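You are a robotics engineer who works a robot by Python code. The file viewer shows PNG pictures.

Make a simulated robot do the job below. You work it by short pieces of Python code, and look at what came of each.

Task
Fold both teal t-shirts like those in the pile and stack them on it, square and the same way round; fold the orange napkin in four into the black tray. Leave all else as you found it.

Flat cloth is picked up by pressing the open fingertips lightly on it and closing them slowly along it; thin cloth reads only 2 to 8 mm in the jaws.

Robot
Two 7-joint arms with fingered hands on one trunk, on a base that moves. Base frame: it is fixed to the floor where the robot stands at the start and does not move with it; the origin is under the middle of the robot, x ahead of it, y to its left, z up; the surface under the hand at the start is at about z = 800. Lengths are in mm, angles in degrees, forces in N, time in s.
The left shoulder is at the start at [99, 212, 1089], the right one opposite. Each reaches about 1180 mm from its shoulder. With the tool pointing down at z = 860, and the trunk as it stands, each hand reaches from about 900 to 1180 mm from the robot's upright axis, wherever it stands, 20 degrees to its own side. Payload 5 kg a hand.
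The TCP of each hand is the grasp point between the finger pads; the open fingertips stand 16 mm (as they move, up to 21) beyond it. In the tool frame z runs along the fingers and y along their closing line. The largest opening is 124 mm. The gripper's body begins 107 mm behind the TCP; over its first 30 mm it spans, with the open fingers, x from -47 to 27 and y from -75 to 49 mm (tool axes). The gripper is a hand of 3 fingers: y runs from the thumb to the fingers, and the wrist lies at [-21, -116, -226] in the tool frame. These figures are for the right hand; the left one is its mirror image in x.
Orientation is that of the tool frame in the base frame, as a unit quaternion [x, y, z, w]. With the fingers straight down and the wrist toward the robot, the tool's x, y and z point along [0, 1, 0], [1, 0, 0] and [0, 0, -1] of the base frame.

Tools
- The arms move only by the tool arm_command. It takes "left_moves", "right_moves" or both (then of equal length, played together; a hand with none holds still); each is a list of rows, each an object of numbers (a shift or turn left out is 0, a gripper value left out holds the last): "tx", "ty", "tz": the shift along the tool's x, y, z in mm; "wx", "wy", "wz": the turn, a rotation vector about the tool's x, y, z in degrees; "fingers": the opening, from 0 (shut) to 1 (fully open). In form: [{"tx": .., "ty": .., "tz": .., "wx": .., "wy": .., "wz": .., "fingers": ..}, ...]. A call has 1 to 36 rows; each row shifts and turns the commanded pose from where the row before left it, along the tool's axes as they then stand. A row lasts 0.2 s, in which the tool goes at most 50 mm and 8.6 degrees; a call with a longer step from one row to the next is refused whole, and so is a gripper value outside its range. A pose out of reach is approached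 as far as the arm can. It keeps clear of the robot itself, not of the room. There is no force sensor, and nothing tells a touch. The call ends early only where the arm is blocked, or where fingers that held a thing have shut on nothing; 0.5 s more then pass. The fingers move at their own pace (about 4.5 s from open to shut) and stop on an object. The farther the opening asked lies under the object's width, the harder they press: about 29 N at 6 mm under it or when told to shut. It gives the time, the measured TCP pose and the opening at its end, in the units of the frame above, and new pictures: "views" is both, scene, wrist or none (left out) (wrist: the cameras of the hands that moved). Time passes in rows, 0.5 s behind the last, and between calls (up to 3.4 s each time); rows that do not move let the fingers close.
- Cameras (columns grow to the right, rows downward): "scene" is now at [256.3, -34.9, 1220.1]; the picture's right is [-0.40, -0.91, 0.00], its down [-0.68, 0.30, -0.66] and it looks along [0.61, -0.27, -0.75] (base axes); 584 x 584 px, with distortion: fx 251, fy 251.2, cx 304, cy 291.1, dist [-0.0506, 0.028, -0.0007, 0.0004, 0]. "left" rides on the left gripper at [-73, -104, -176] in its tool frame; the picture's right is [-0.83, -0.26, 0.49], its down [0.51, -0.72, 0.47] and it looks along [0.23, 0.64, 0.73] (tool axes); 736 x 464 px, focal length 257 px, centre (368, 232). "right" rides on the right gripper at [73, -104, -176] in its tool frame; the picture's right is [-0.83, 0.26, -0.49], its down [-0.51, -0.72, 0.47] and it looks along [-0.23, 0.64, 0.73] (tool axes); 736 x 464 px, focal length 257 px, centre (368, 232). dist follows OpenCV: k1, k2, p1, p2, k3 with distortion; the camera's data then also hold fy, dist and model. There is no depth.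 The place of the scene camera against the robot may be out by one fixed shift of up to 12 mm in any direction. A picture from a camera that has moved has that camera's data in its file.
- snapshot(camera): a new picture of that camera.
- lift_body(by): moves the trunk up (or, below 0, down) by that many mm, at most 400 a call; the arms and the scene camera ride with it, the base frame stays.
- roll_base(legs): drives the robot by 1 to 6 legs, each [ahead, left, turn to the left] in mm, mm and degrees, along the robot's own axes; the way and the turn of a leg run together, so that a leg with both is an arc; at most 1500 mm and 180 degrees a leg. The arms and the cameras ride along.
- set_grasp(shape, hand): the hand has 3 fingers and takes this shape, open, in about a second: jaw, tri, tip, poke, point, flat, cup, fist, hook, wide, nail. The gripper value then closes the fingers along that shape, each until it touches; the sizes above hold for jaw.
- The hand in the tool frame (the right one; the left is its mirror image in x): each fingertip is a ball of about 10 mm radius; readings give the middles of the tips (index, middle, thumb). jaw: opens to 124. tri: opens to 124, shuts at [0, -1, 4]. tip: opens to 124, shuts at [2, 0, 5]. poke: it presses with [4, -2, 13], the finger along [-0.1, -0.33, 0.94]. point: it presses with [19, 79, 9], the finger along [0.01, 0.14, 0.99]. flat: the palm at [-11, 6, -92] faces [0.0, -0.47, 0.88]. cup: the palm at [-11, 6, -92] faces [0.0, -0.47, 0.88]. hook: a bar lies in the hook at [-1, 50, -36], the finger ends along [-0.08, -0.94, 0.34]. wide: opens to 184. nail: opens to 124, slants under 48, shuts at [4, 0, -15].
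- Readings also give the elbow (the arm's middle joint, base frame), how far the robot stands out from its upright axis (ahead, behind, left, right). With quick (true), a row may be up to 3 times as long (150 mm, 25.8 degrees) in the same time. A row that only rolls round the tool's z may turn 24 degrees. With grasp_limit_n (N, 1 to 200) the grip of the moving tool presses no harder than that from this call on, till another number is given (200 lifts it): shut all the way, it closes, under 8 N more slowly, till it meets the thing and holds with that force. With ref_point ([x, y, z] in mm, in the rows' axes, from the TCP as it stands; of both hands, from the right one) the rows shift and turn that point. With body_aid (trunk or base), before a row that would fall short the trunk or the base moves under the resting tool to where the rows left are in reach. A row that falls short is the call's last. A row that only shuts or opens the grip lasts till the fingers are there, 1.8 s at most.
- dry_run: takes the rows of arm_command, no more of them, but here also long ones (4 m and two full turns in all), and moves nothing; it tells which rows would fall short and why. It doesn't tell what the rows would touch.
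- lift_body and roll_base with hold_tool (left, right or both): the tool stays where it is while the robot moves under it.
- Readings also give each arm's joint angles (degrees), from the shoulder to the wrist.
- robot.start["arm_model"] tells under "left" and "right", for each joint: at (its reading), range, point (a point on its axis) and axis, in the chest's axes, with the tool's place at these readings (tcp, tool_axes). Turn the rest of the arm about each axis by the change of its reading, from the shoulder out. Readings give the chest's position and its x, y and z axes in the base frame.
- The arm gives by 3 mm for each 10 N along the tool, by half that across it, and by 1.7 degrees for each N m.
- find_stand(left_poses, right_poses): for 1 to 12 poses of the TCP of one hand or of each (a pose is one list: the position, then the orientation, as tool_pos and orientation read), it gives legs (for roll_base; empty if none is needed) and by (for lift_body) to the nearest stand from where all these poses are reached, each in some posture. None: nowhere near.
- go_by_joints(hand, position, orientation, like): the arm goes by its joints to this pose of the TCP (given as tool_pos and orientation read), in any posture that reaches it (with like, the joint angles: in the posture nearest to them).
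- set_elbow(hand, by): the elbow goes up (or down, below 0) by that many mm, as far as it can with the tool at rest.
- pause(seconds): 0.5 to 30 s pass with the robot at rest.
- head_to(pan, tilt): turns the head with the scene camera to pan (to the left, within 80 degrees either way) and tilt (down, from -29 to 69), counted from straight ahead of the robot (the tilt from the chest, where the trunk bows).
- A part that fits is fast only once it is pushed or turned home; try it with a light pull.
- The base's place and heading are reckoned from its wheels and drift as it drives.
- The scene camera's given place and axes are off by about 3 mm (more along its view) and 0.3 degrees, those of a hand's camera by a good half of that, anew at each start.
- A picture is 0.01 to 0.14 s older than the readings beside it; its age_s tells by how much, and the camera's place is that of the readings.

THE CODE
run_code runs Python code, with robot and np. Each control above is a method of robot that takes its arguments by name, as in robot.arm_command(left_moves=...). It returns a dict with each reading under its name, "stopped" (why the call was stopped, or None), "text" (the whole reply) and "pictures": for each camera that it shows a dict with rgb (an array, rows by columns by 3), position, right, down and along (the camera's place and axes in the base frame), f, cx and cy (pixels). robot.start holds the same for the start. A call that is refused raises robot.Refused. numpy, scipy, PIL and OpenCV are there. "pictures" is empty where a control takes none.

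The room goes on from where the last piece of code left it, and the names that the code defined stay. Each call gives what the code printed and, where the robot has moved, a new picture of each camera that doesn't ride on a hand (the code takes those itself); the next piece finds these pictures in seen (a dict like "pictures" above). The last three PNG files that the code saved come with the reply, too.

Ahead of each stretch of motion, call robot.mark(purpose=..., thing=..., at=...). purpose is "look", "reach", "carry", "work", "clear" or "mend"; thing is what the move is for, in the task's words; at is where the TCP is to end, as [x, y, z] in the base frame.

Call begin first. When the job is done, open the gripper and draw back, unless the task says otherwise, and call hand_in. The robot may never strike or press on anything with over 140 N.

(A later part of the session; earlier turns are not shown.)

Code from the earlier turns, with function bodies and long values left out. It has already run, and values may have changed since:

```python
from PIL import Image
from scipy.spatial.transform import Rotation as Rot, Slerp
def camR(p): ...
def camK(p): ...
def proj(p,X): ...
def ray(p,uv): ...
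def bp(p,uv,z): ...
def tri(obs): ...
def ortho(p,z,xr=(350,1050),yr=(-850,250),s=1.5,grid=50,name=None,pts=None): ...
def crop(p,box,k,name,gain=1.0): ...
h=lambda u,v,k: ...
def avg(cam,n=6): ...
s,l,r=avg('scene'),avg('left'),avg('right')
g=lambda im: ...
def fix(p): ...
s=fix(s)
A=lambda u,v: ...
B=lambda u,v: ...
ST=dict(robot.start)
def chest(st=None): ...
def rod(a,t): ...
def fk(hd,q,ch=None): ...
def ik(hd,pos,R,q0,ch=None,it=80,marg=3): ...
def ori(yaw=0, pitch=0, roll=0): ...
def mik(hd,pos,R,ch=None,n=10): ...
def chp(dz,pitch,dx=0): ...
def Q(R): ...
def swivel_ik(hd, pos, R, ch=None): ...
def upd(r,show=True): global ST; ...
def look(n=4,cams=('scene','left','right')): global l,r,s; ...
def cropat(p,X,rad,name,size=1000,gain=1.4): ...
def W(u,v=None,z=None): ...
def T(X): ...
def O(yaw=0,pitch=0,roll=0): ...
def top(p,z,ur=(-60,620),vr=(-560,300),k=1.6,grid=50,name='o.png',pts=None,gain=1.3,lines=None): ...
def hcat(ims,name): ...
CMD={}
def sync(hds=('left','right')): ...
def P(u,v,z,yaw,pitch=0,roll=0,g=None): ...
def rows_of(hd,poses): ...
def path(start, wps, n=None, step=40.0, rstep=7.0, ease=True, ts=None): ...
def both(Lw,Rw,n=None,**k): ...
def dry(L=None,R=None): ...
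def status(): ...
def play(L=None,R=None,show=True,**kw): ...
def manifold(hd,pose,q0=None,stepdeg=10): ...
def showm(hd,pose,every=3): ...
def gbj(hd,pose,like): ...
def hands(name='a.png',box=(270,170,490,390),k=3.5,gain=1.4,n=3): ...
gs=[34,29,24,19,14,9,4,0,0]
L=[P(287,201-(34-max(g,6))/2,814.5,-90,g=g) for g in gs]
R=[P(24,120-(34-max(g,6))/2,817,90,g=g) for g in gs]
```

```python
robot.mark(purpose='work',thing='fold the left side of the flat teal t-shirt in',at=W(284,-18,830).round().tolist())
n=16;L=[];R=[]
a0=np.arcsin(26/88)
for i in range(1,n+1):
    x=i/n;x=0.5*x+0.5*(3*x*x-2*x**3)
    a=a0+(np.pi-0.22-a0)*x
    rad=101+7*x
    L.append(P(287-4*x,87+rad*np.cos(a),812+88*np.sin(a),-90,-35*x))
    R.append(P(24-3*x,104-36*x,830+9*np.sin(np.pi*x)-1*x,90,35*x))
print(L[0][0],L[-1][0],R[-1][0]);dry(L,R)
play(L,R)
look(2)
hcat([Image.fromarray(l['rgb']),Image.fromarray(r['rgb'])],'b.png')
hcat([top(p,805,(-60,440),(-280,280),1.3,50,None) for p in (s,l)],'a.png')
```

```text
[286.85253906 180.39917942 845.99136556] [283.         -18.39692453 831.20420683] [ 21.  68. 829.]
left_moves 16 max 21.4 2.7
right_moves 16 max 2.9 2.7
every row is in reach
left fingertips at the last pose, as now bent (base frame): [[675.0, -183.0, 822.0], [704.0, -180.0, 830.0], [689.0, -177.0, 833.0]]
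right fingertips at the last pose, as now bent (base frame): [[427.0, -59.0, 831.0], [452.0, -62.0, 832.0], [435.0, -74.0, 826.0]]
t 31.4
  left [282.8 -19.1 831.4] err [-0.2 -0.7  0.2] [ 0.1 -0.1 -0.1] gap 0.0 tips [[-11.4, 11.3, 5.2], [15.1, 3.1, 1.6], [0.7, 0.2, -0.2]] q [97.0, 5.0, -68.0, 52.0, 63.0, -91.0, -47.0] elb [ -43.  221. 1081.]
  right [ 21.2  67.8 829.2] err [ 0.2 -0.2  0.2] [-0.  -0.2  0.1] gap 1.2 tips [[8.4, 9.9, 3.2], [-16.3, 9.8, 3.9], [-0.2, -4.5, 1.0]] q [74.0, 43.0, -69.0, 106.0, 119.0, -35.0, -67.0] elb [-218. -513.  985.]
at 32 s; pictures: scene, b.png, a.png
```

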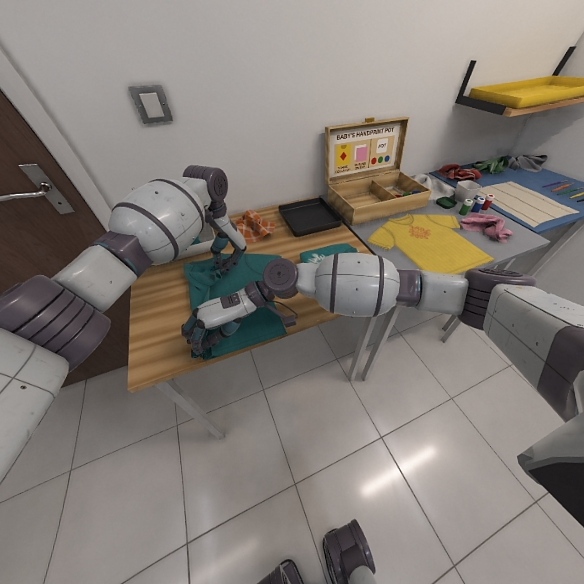

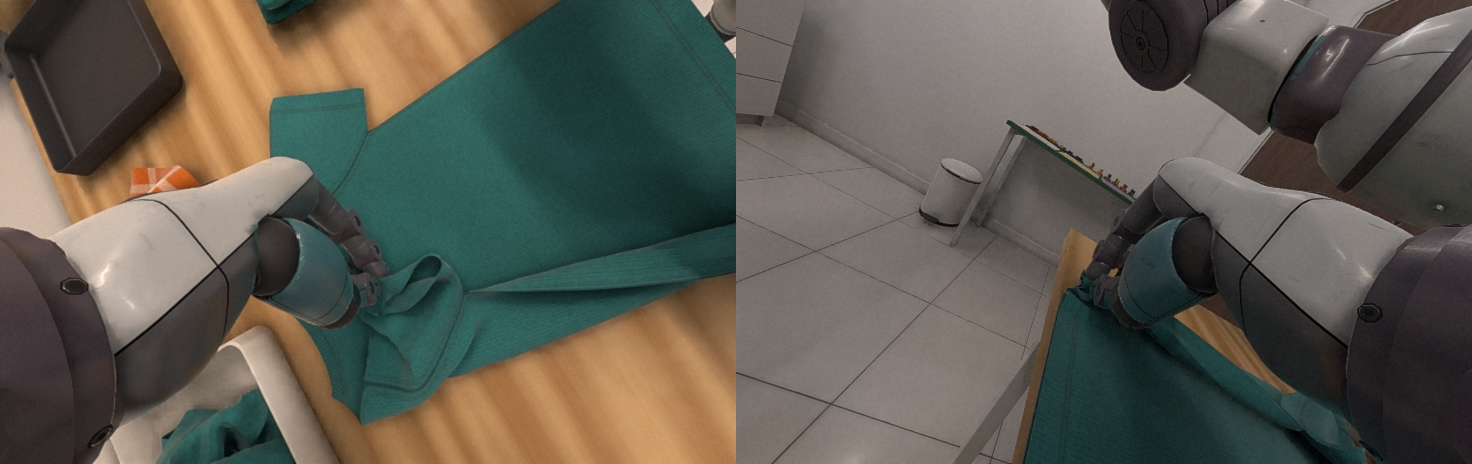

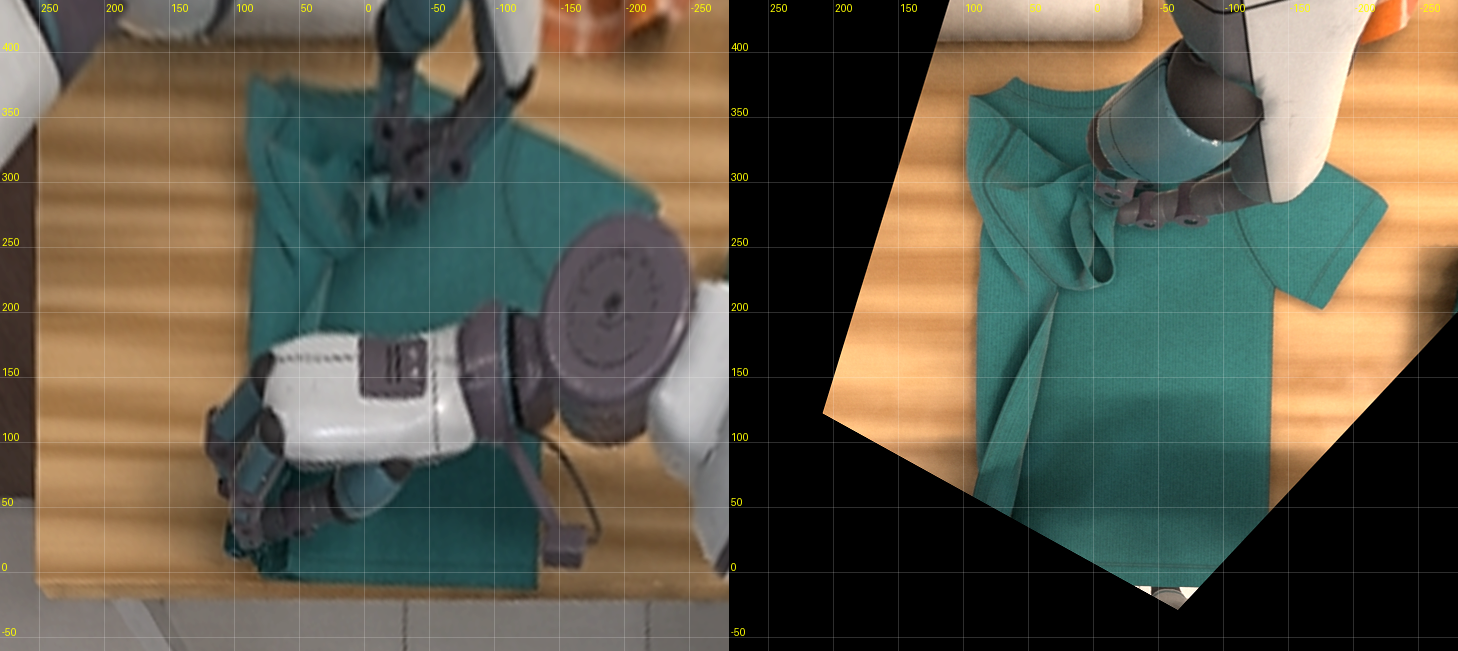

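```python
hands('a.png',box=(270,190,490,410))
robot.mark(purpose='clear',thing='left side of the flat teal t-shirt',at=W(283,-50,890).round().tolist())
L=[P(283,-18,831,-90,-35,g=34)]*4+path(P(283,-18,831,-90,-35,g=34),[P(283,-40,845,-90,-25),P(283,-55,900,-90,0)],n=8)
R=[P(21,68,830,90,35,g=34),P(21,67,833,90,33),P(21,65,836,90,31),P(21,63,838,90,29)]+path(P(21,63,838,90,29),[P(21,40,848,90,20),P(21,10,900,90,0)],n=8)
play(L,R)
look(2)
hcat([Image.fromarray(l['rgb']),Image.fromarray(r['rgb'])],'b.png')
hcat([top(p,805,(-60,440),(-200,200),1.5,50,None) for p in (s,l,r)],'c.png')
```

```text
t 36.1
  left [283.  -55.7 900.8] err [-0.  -0.7  0.8] [ 0.1  0.  -0. ] gap 36.1 tips [[-9.8, 27.3, 4.9], [14.9, 27.1, 5.0], [-1.0, -28.4, 3.2]] q [91.0, 13.0, -51.0, 63.0, 81.0, -81.0, -53.0] elb [ -64.  291. 1044.]
  right [ 21.4   9.6 899.9] err [ 0.4 -0.4 -0.1] [-0.   0.1 -0.3] gap 34.4 tips [[7.1, 25.9, 4.4], [-15.9, 25.7, 4.7], [-0.8, -27.9, 3.7]] q [104.0, 43.0, -87.0, 114.0, 92.0, -54.0, -23.0] elb [-133. -512. 1147.]
at 36 s; pictures: scene, a.png, b.png, c.png
```

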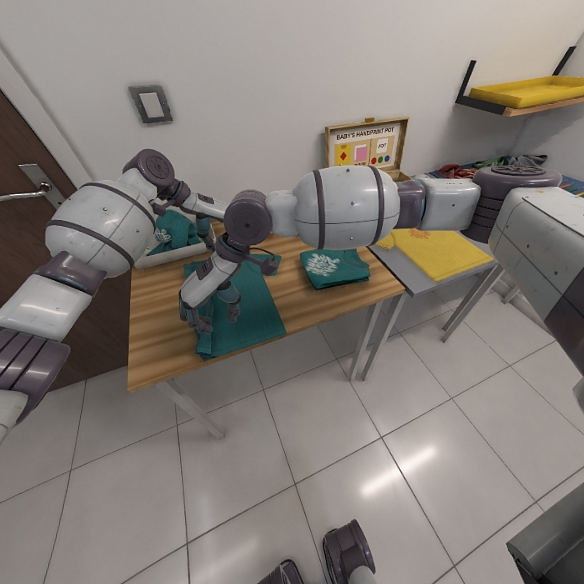

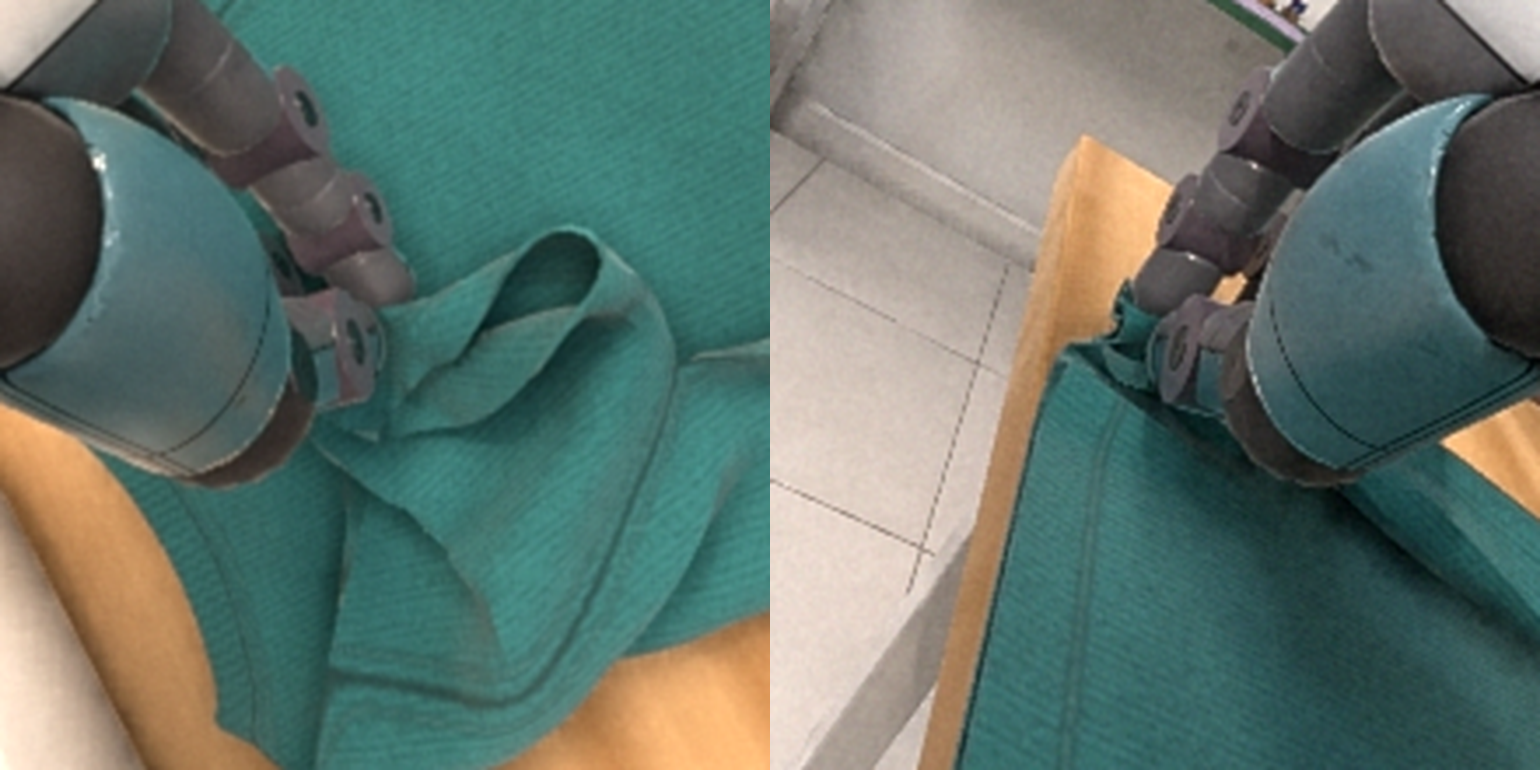

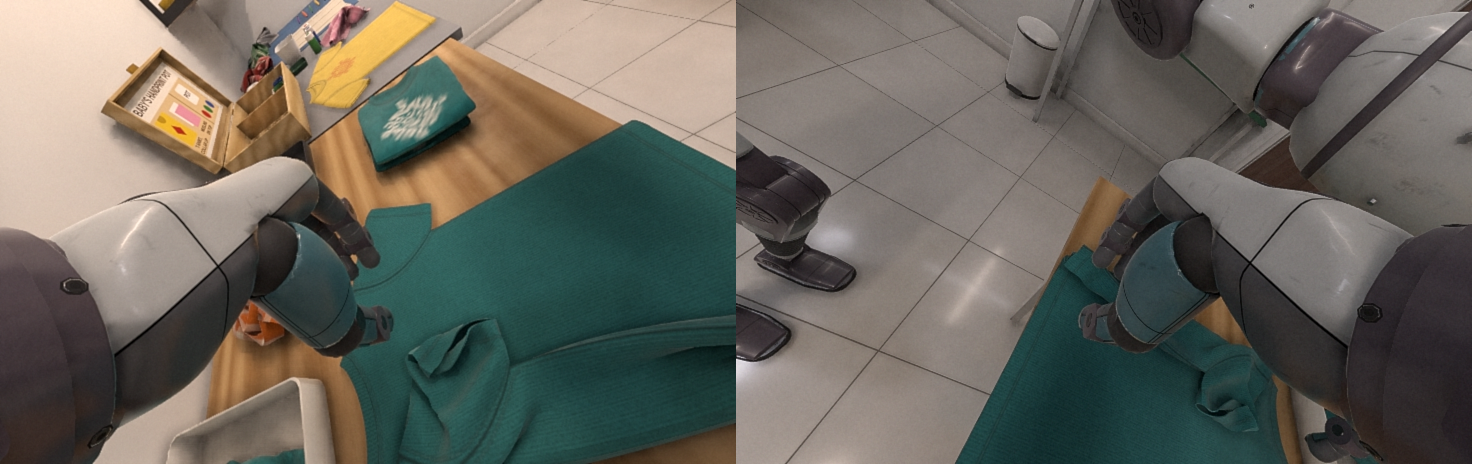

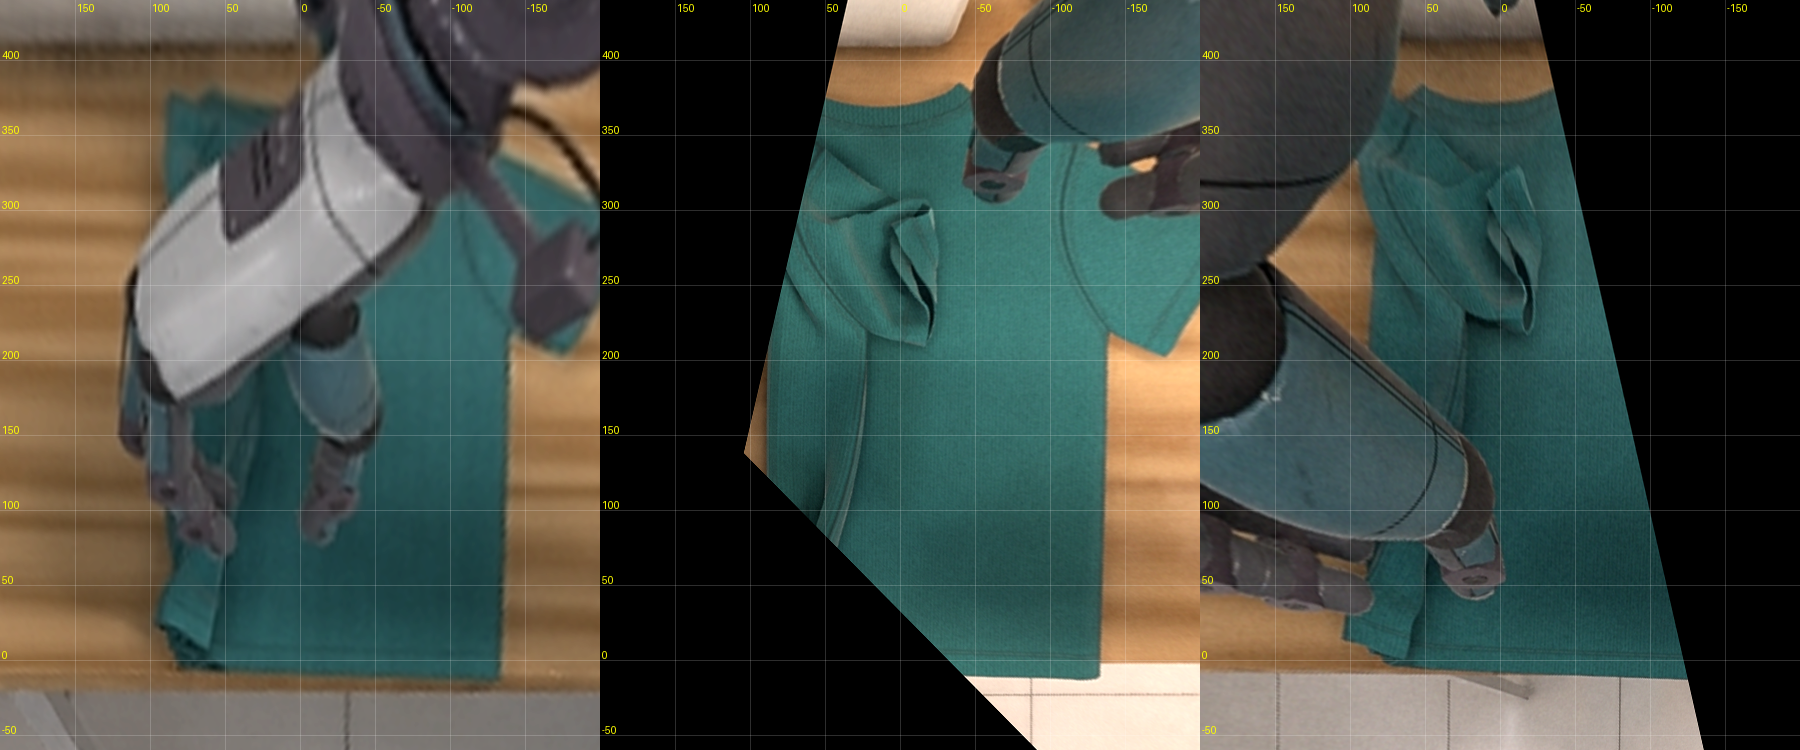

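```python
look(4)
cropat(r,W(40,70,812),80,'a.png',gain=2.2)
cropat(s,W(40,70,812),80,'b.png',gain=2.2,size=800)
top(r,820,(-40,200),(-20,160),4,20,'c.png',gain=2.2);
```

```text
a.png (282, 197, 434, 349) 6.578947368421052
b.png (169, 308, 237, 376) 11.764705882352942
at 36 s; pictures: a.png, b.png, c.png
```

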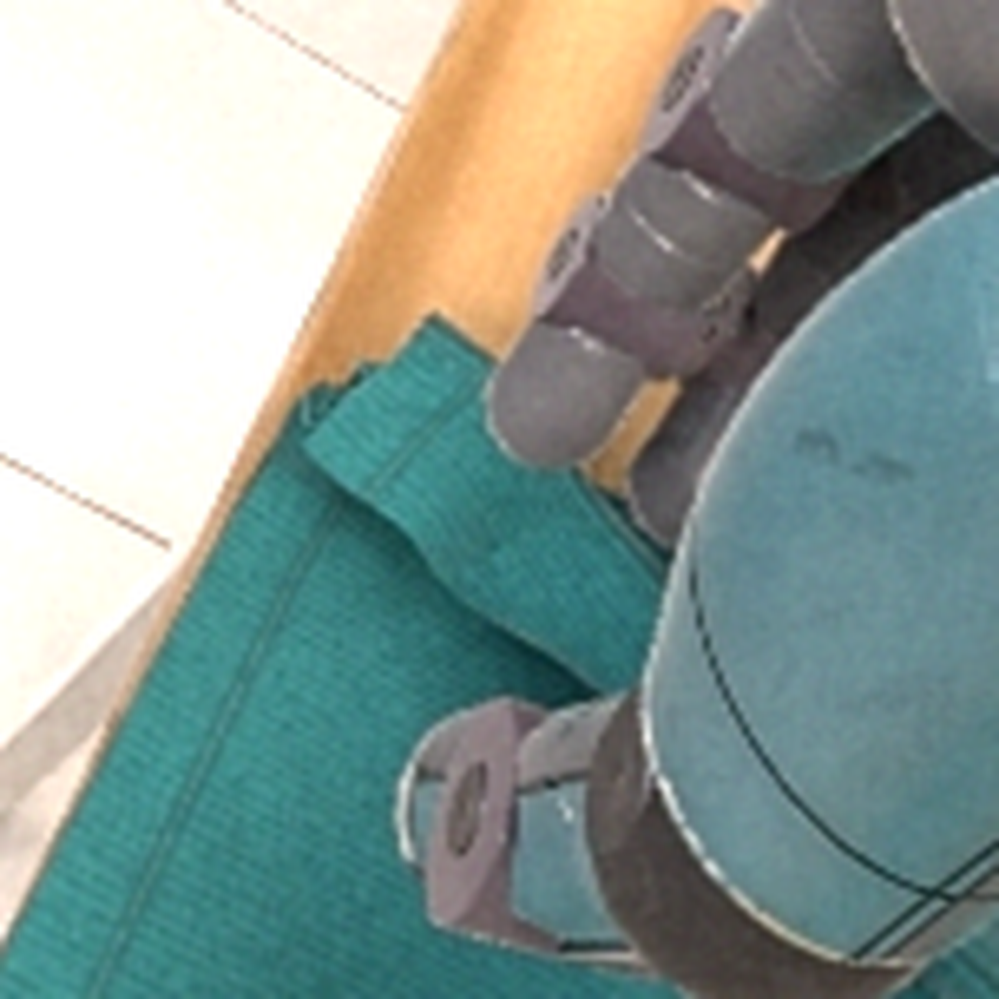

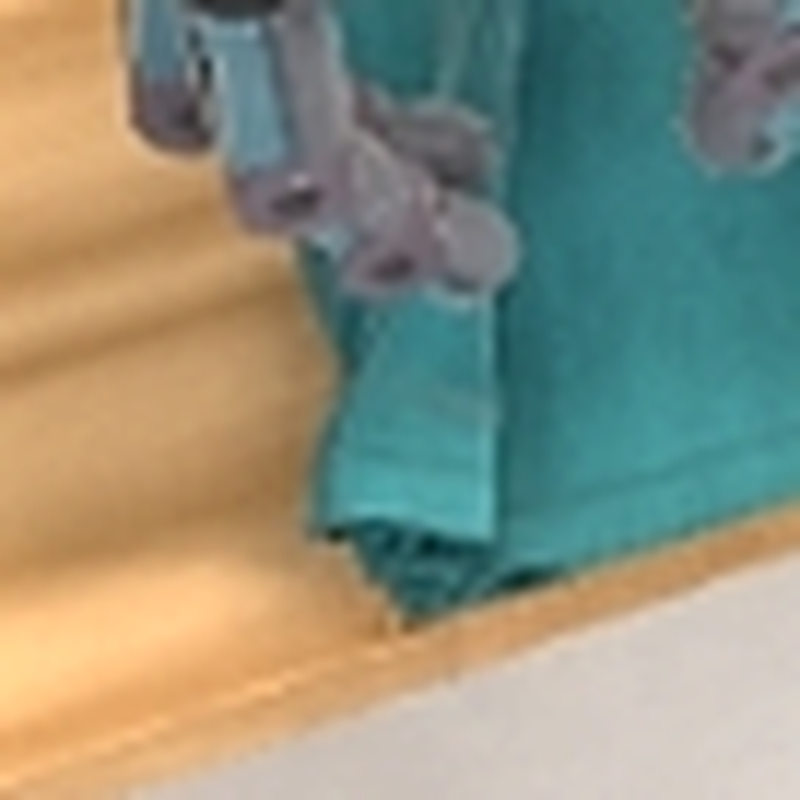

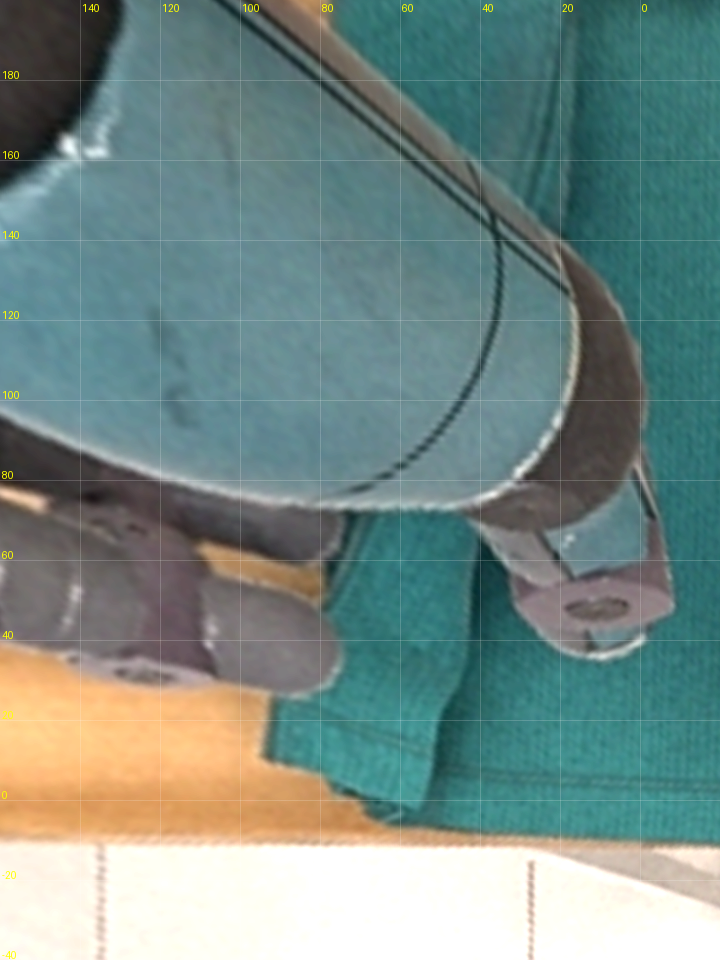

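```python
def cp(box,k): return lambda u,v:(box[0]+(u+.5)/k-.5,box[1]+(v+.5)/k-.5)
def triT(*obs):
    X,e=tri(obs);return T(X).round(1),e
A=cp((282,197),6.5789);B=cp((169,308),11.7647)
print('corner',triT((r,A(435,315)),(s,B(312,530))))
print('loop top at hem',triT((r,A(305,448)),(s,B(497,540))))
print('bottom fold',triT((r,A(302,400)),(s,B(405,625))))
b1=cropat(l,W(270,10,815),75,'a.png',gain=1.7,size=900)
b2=cropat(r,W(270,10,815),75,'b.png',gain=2.3,size=900)
```

```text
corner (array([ 10.5,  91.3, 825. ]), [0.8, 0.4])
loop top at hem (array([-2.000e-01,  5.850e+01,  8.153e+02]), [0.5, 0.3])
bottom fold (array([  1. ,  82.8, 792. ]), [1.8, 0.9])
a.png (361, 287, 531, 457) 5.294117647058823
b.png (441, 339, 549, 447) 8.333333333333334
at 36 s; pictures: a.png, b.png
```

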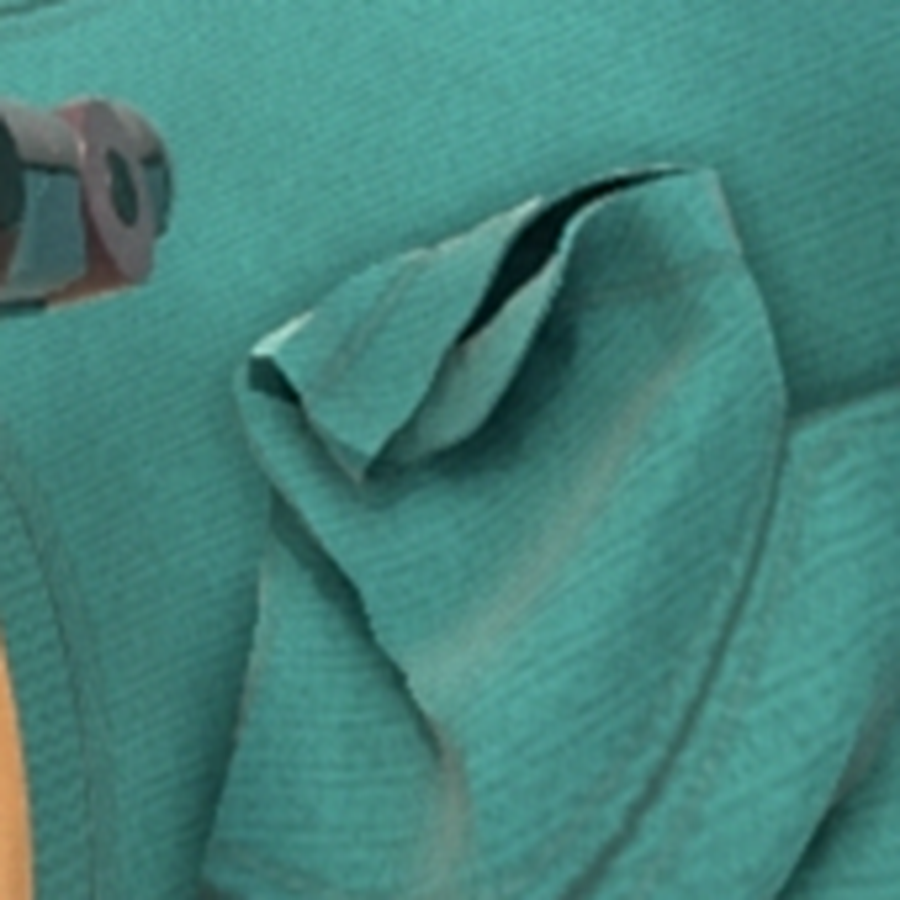

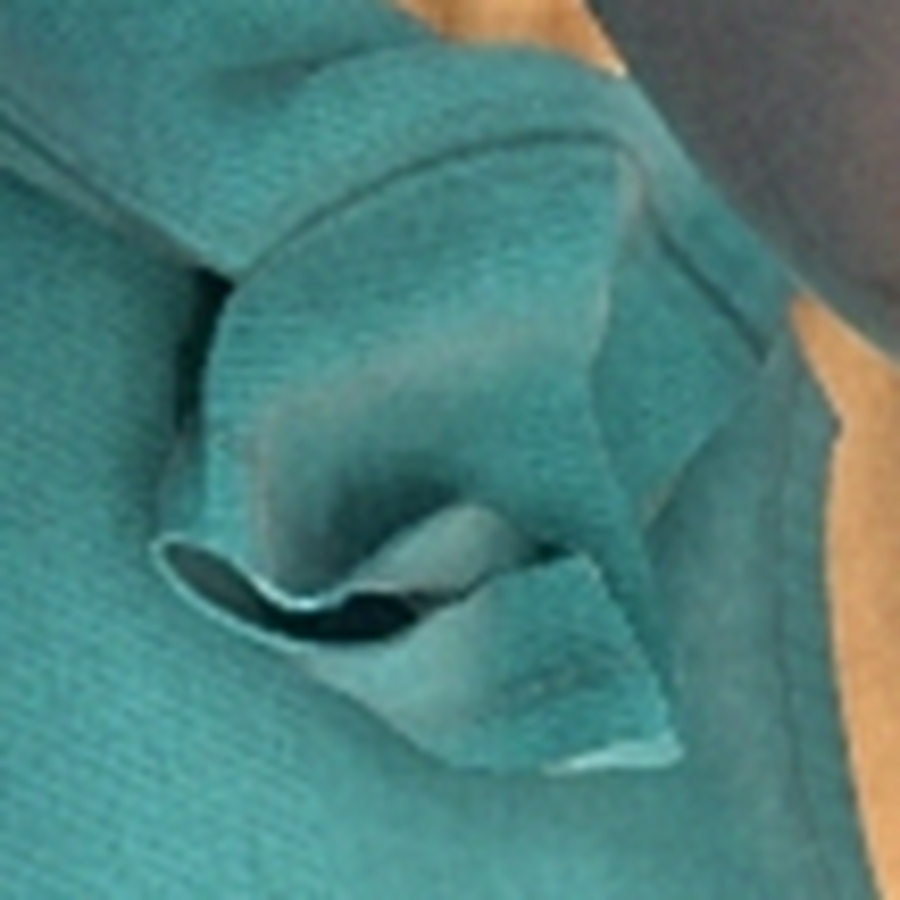

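```python
A=cp((361,287),5.2941);B=cp((441,339),8.3333)
for nm,a,b in [('tip',(368,475),(585,555)),('looptop',(255,355),(682,755)),('low corner',(712,172),(155,545)),('pit',(788,428),(232,285)),('mid',(465,340),(425,602))]:
    print(nm,triT((l,A(*a)),(r,B(*b))))
for nm,hd,pose in [('fix start','left',P(15,85,820,-90,40)),('fix end','left',P(10,30,825,-90,-45)),('clamp R corner','left',P(-12,-115,805,-20,55)),('clamp R corner','right',P(-12,-115,805,20,55)),('clamp R corner','right',P(-12,-115,805,0,45))]:
    print(nm,hd);showm(hd,pose,4)
```

```text
tip (array([285.6,   5.5, 821.8]), [4.5, 3.7])
looptop (array([295.3, -17.1, 827.5]), [3.6, 3.6])
low corner (array([210.9, -16.9, 810.6]), [3.3, 2.8])
pit (array([221.5,  21.3, 814.2]), [4.3, 2.6])
mid (array([262.3,  -8.4, 812.4]), [3.5, 3.0])
fix start left
    [87, 59, -89, 103, 162, -40, -107] m 2 elb [-259.  601. 1090.]
    [68, 56, -64, 103, 143, -46, -93] m 20 elb [-298.  591. 1019.]
    [51, 48, -39, 103, 125, -56, -80] m 39 elb [-340.  551.  934.]
    [40, 32, -16, 103, 107, -73, -71] m 40 elb [-377.  458.  840.]
    [37, 12, 3, 103, 90, -95, -68] m 19 elb [-384.  310.  778.]
fix end left
    [143, 3, -144, 106, 110, -44, -9] m 3 elb [ -53.  213. 1415.]
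    [129, 17, -124, 106, 92, -65, -4] m 22 elb [ -36.  321. 1303.]
    [110, 24, -101, 106, 78, -86, -6] m 28 elb [ -53.  376. 1164.]
    [89, 24, -77, 106, 64, -105, -13] m 10 elb [ -97.  375. 1027.]
clamp R corner left
    [111, 5, -146, 121, -27, -111, 133] m 1 elb [ -27.  231. 1145.]
    [96, 20, -128, 121, -44, -98, 114] m 17 elb [ -81.  352. 1041.]
    [76, 30, -106, 121, -55, -81, 100] m 23 elb [-183.  419.  937.]
    [53, 31, -82, 121, -61, -63, 88] m 23 elb [-309.  429.  850.]
    [32, 24, -58, 121, -65, -44, 76] m 23 elb [-447.  380.  787.]
    [15, 11, -40, 121, -61, -24, 58] m 23 elb [-571.  277.  764.]
    [8, 0, -31, 121, -41, -13, 30] m 23 elb [-629.  193.  772.]
    [5, -5, -27, 121, -15, -10, 0] m 17 elb [-650.  150.  783.]
    [3, -9, -24, 121, 11, -10, -29] m 13 elb [-663.  118.  793.]
    [1, -15, -21, 121, 37, -12, -58] m 8 elb [-674.   77.  808.]
clamp R corner right
    [106, 46, -145, 128, 120, 89, -52] m 2 elb [-165. -544. 1133.]
    [85, 58, -119, 128, 114, 73, -60] m 16 elb [-267. -599. 1068.]
    [61, 61, -91, 128, 111, 60, -66] m 16 elb [-351. -613. 1014.]
    [37, 58, -62, 128, 109, 47, -72] m 16 elb [-435. -601.  959.]
    [17, 47, -36, 128, 109, 31, -81] m 16 elb [-534. -549.  893.]
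    [6, 32, -20, 128, 121, 14, -101] m 16 elb [-617. -455.  837.]
    [4, 25, -14, 128, 146, 8, -130] m 16 elb [-642. -407.  819.]
clamp R corner right
    [111, 32, -146, 133, -27, -111, 131] m 0 elb [ -86. -446. 1152.]
    [93, 46, -125, 133, -39, -99, 113] m 10 elb [-182. -533. 1067.]
    [70, 52, -99, 133, -46, -88, 100] m 10 elb [-282. -565.  990.]
    [46, 50, -72, 133, -50, -76, 89] m 10 elb [-382. -559.  922.]
    [24, 41, -46, 133, -52, -61, 76] m 10 elb [-495. -507.  855.]
    [9, 24, -27, 133, -48, -43, 58] m 10 elb [-606. -392.  802.]
    [2, 6, -15, 133, -34, -30, 32] m 10 elb [-669. -255.  788.]
    [0, -7, -8, 133, -13, -24, 3] m 10 elb [-688. -151.  797.]
    [-1, -18, -2, 133, 11, -23, -27] m 5 elb [-686.  -64.  818.]
at 36 s; pictures: none, as the robot has not moved
```

```python
def tool_plane(p,uv,hd,x):
    o=np.array(ST[hd+'_tool_pos']);Rm=Rot.from_quat(ST[hd+'_orientation']).as_matrix()
    c=Rm.T@(p['position']-o);d=Rm.T@ray(p,uv);return (c+d*(x-c[0])/d[0]).round(1)
B=cp((169,308),11.7647)
for nm,uv,x in [('tip',(475,245),7),('dip',(395,268),17),('pip',(293,202),17)]: print(nm,tool_plane(s,B(*uv),'right',x))
bx=cropat(s,W(21,0,950),110,'a.png',gain=1.8)
crop(r,(320,170,500,370),5,'b.png',2.0)
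```

```text
tip [ 7.  29.1  6.4]
dip [17.  41.6 -7.4]
pip [ 17.   51.3 -34.6]
a.png (161, 247, 277, 363) 8.620689655172415
at 36 s; pictures: a.png, b.png
```

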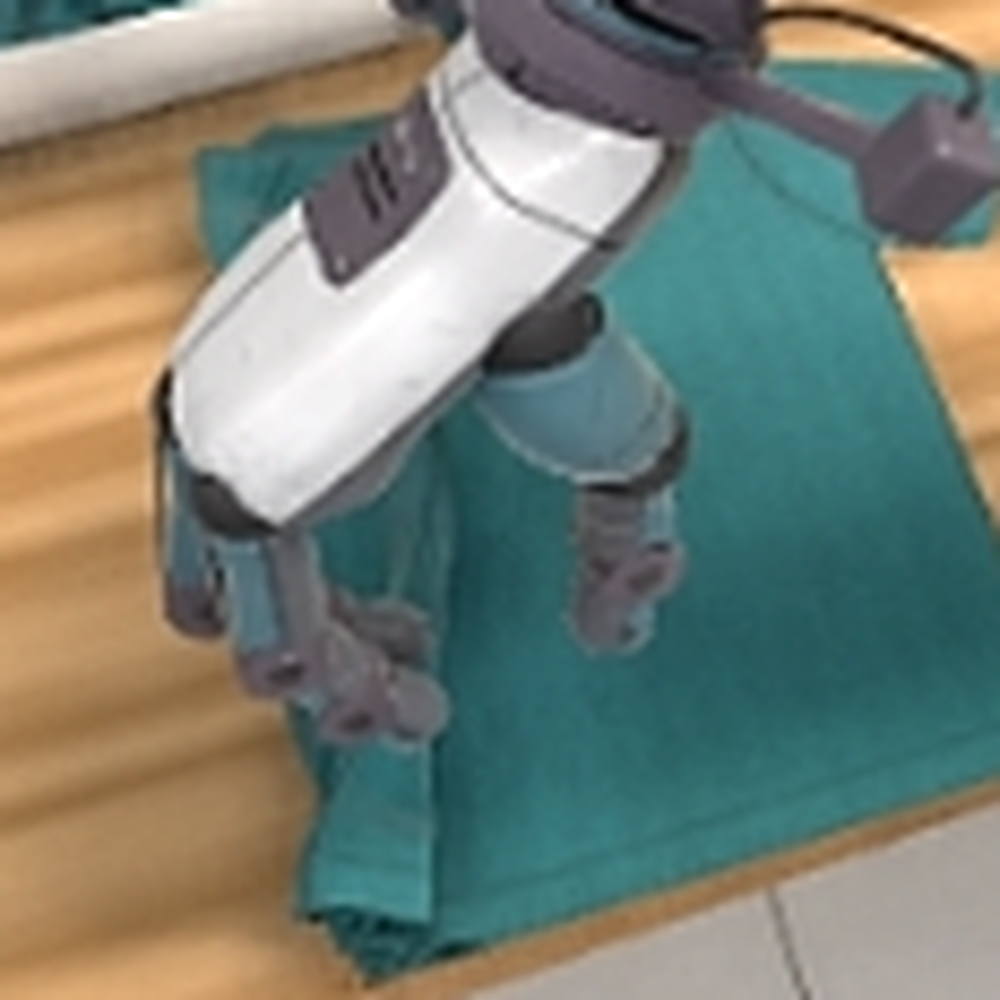

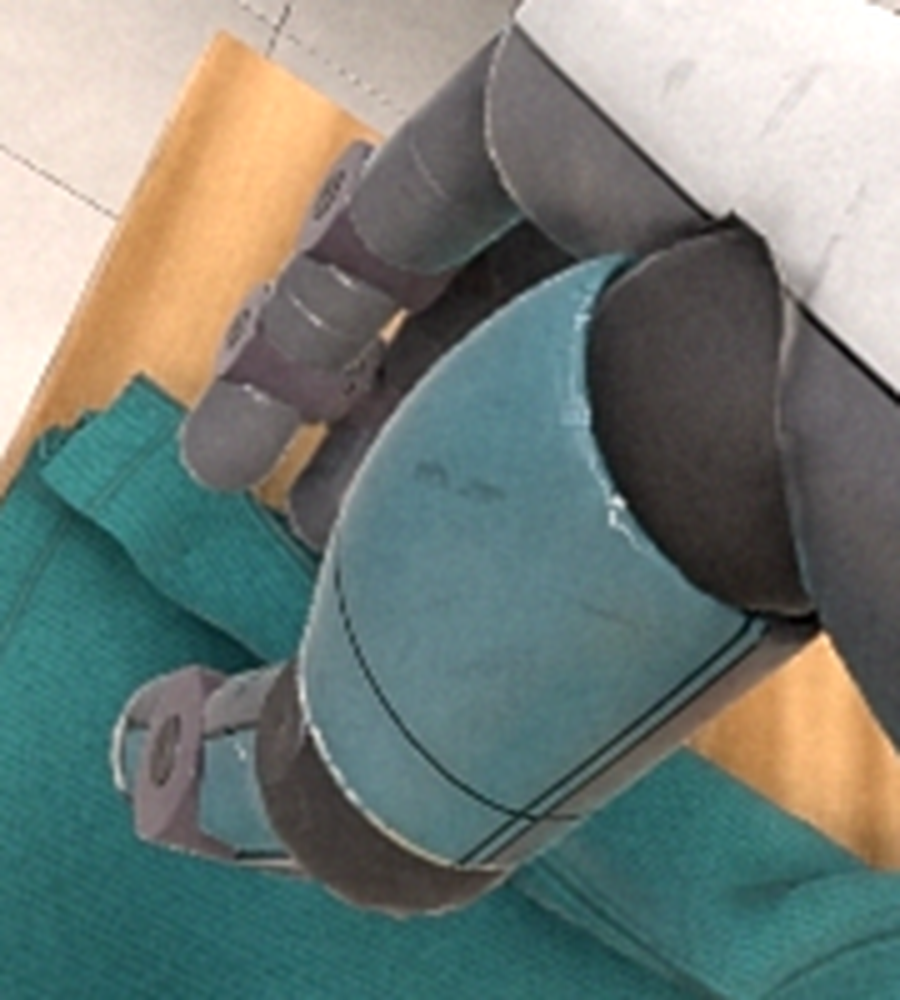

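```python
def at_tip(pt,off,yaw,pitch=0,roll=0,g=None):
    Rm=ori(yaw,pitch,roll);return (np.array(pt,float)-Rm@np.array(off,float),Rm,g)
pre=at_tip([3,118,818],[0,-23,4],-65,38,g=26);print(pre[0])
robot.mark(purpose='mend',thing='doubled-back left hem corner of the teal t-shirt',at=W(pre[0]).round().tolist())
Lw=[P(250,130,930,-80,10,g=26),P(60,170,890,-70,30,g=26),pre]
Rw=[P(40,-40,910,90,0,g=8),P(130,-50,915,90,0,g=8),P(270,0,890,90,0,g=8)]
n=20
L=path(CMD['left'],Lw,n);R=path(CMD['right'],Rw,n,ts=[0,1.2,2.2,3.2])
print(min(np.linalg.norm(a[0]-b[0]) for a,b in zip(L,R)))
dry(L,R)
play(L,R)
look(3)
hcat([Image.fromarray(l['rgb']),Image.fromarray(r['rgb'])],'b.png')
hands('a.png')
top(l,820,(-40,120),(0,180),5,20,'c.png',gain=1.6);
```

```text
[  9.61887877 103.80576867 835.31225695]
214.6009405462434
left_moves 20 max 33.3 3.0
right_moves 20 max 29.1 0.0
every row is in reach
left fingertips at the last pose, as now bent (base frame): [[426.0, -61.0, 848.0], [448.0, -52.0, 848.0], [418.0, -16.0, 816.0]]
right fingertips at the last pose, as now bent (base frame): [[672.0, -131.0, 885.0], [696.0, -133.0, 885.0], [676.0, -186.0, 886.0]]
t 40.5
  left [  9.2 103.6 835.8] err [-0.4 -0.2  0.5] [-0.1 -0.   0. ] gap 25.7 tips [[-8.8, 21.8, 4.9], [14.8, 21.7, 4.8], [0.4, -24.0, 2.1]] q [30.0, 46.0, -20.0, 119.0, 96.0, -39.0, -53.0] elb [-447.  548.  895.]
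  right [ 2.699e+02 -7.000e-01  8.903e+02] err [-0.1 -0.7  0.3] [-0.1  0.3 -0.1] gap 7.6 tips [[7.4, 13.5, 4.2], [-16.0, 13.5, 4.1], [-0.1, -14.2, 4.2]] q [105.0, 25.0, -82.0, 68.0, 108.0, -65.0, -55.0] elb [ -60. -385. 1139.]
at 41 s; pictures: scene, b.png, a.png, c.png
```

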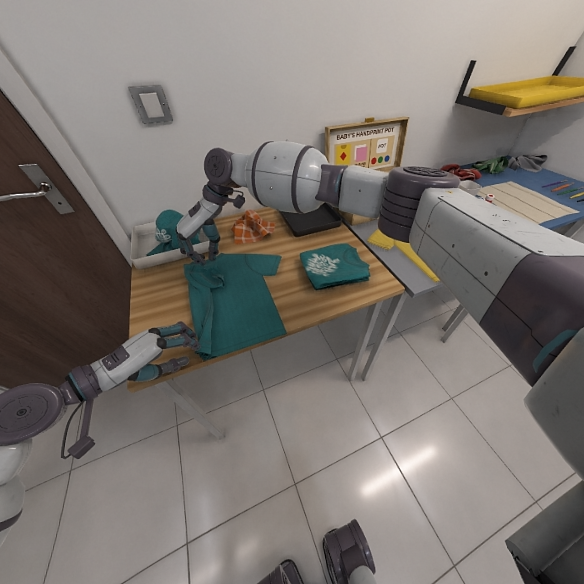

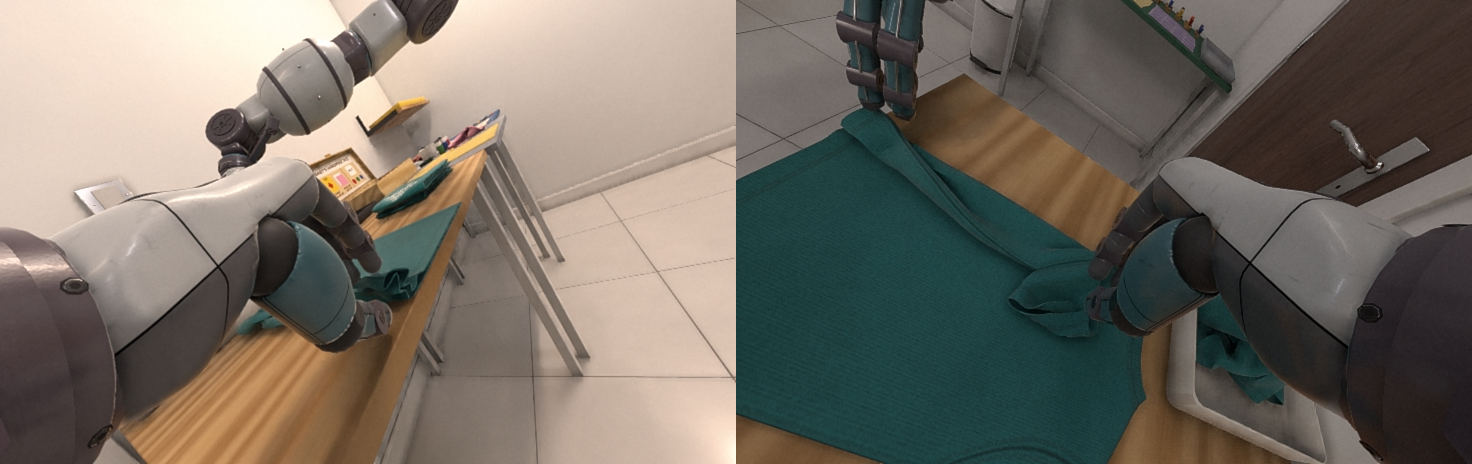

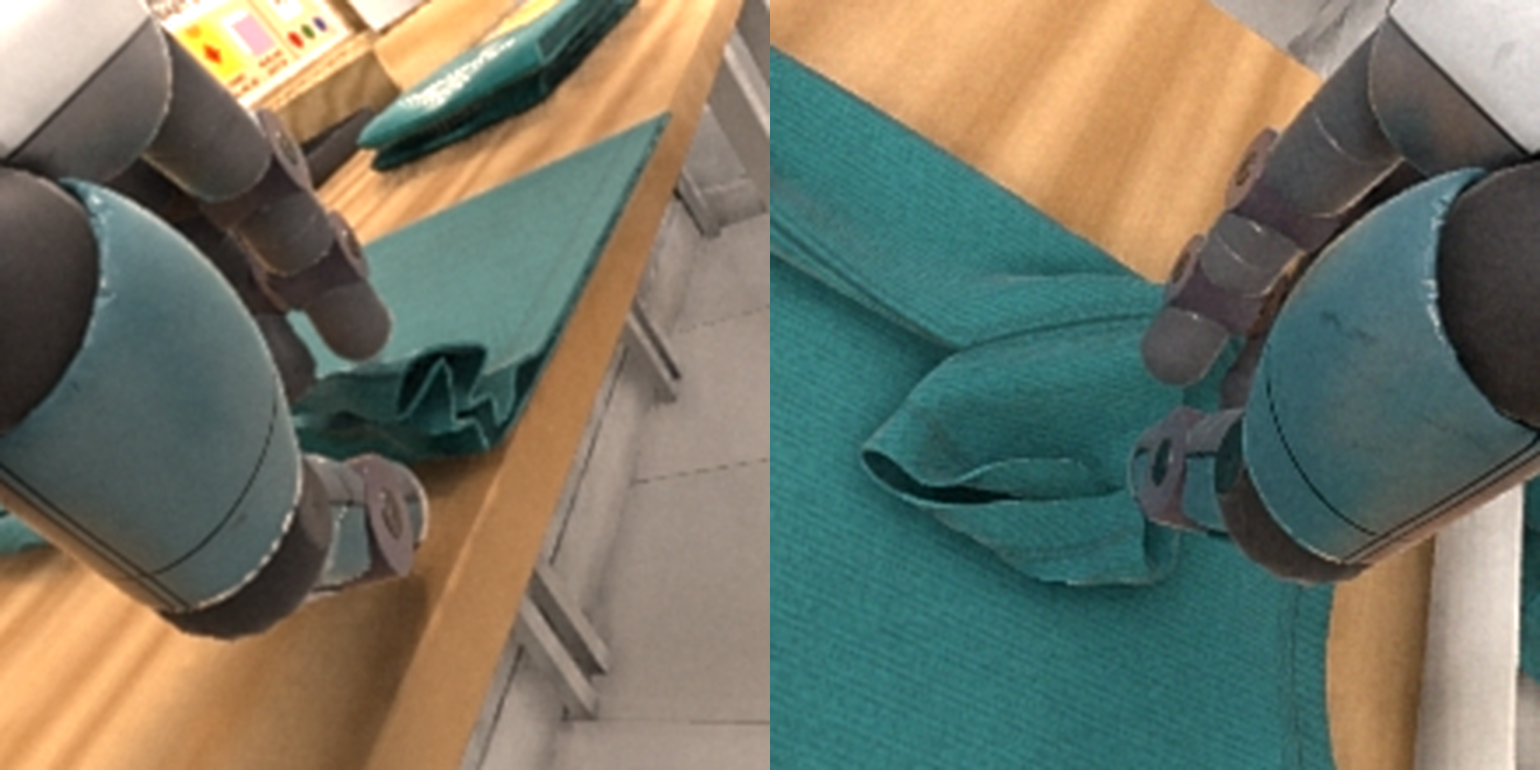

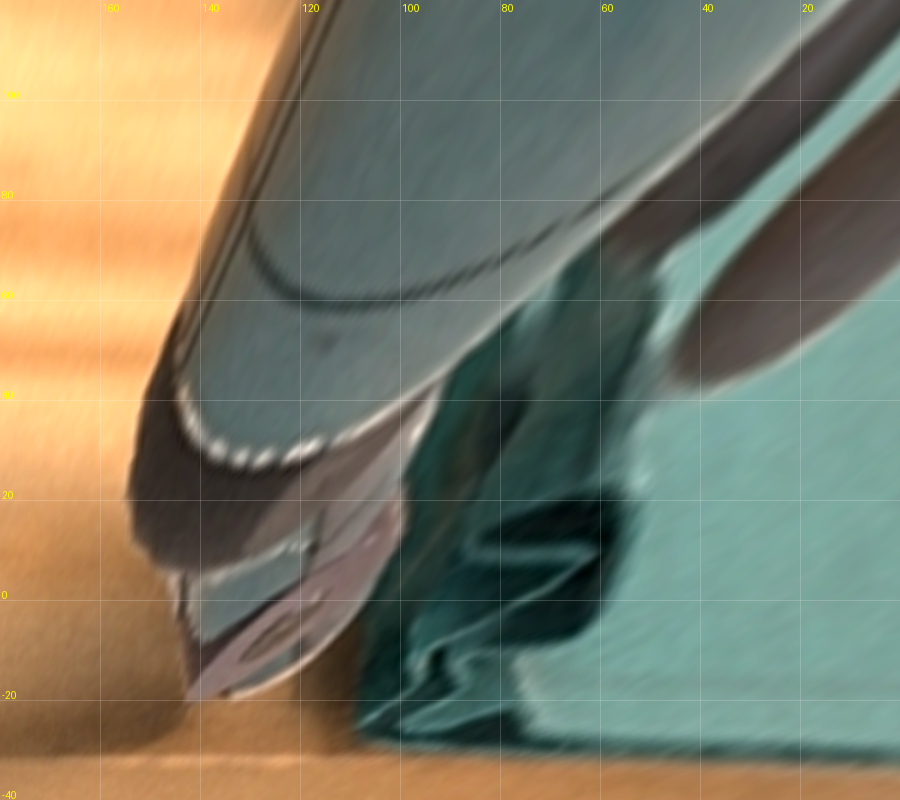

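```python
def thumb_off(g): return [0,-(g/2+10) if g>6 else -13+ (6-g)*1.2,4 if g>6 else 2]
L=[at_tip(pt,[0,-23,4],-65,38,g=26) for pt in ([6,110,814],[9,100,812],[11,92,812],[12,88,812])]
L+=[at_tip([12,88,812.5],thumb_off(g),-65,38,g=g) for g in (21,16,11,6,0,0,0)]
play(L)
hands('a.png')
p0=CMD['left'][0]
L=[(p0+np.array(d),ori(-65,pt),0) for d,pt in (([0,-2,5],33),([0,-6,11],26),([0,-11,16],18))]
play(L)
hands('b.png')
```

```text
t 43.2
  left [ 13.6  84.6 818.4] err [ 0.2 -0.4  0.8] [-0.1 -0.1  0.2] gap 6.6 tips [[-7.9, 12.5, 4.5], [16.0, 8.4, 2.5], [-0.9, -5.8, 1.1]] q [32.0, 44.0, -22.0, 118.0, 94.0, -38.0, -53.0] elb [-441.  533.  882.]
  right [ 2.697e+02 -5.000e-01  8.901e+02] err [-0.3 -0.5  0.1] [-0.1  0.2 -0.1] gap 7.6 tips [[7.4, 13.5, 4.2], [-16.0, 13.5, 4.1], [-0.1, -14.2, 4.2]] q [105.0, 25.0, -82.0, 68.0, 108.0, -65.0, -55.0] elb [ -60. -385. 1139.]
t 44.8
  left [ 13.8  73.3 833.8] err [ 0.4 -0.7  0.2] [ 0.2 -0.2 -0.2] gap 3.8 tips [[-13.0, 10.9, 3.7], [15.4, 7.9, 2.9], [-1.5, -4.1, 1.3]] q [46.0, 46.0, -32.0, 122.0, 69.0, -54.0, -22.0] elb [-359.  539.  912.]
  right [ 2.7e+02 -8.0e-01  8.9e+02] err [-0.  -0.8  0. ] [-0.1  0.2 -0.3] gap 7.6 tips [[7.4, 13.5, 4.2], [-16.0, 13.5, 4.1], [-0.1, -14.2, 4.2]] q [105.0, 25.0, -82.0, 68.0, 108.0, -65.0, -55.0] elb [ -60. -385. 1139.]
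at 45 s; pictures: scene, a.png, b.png
```

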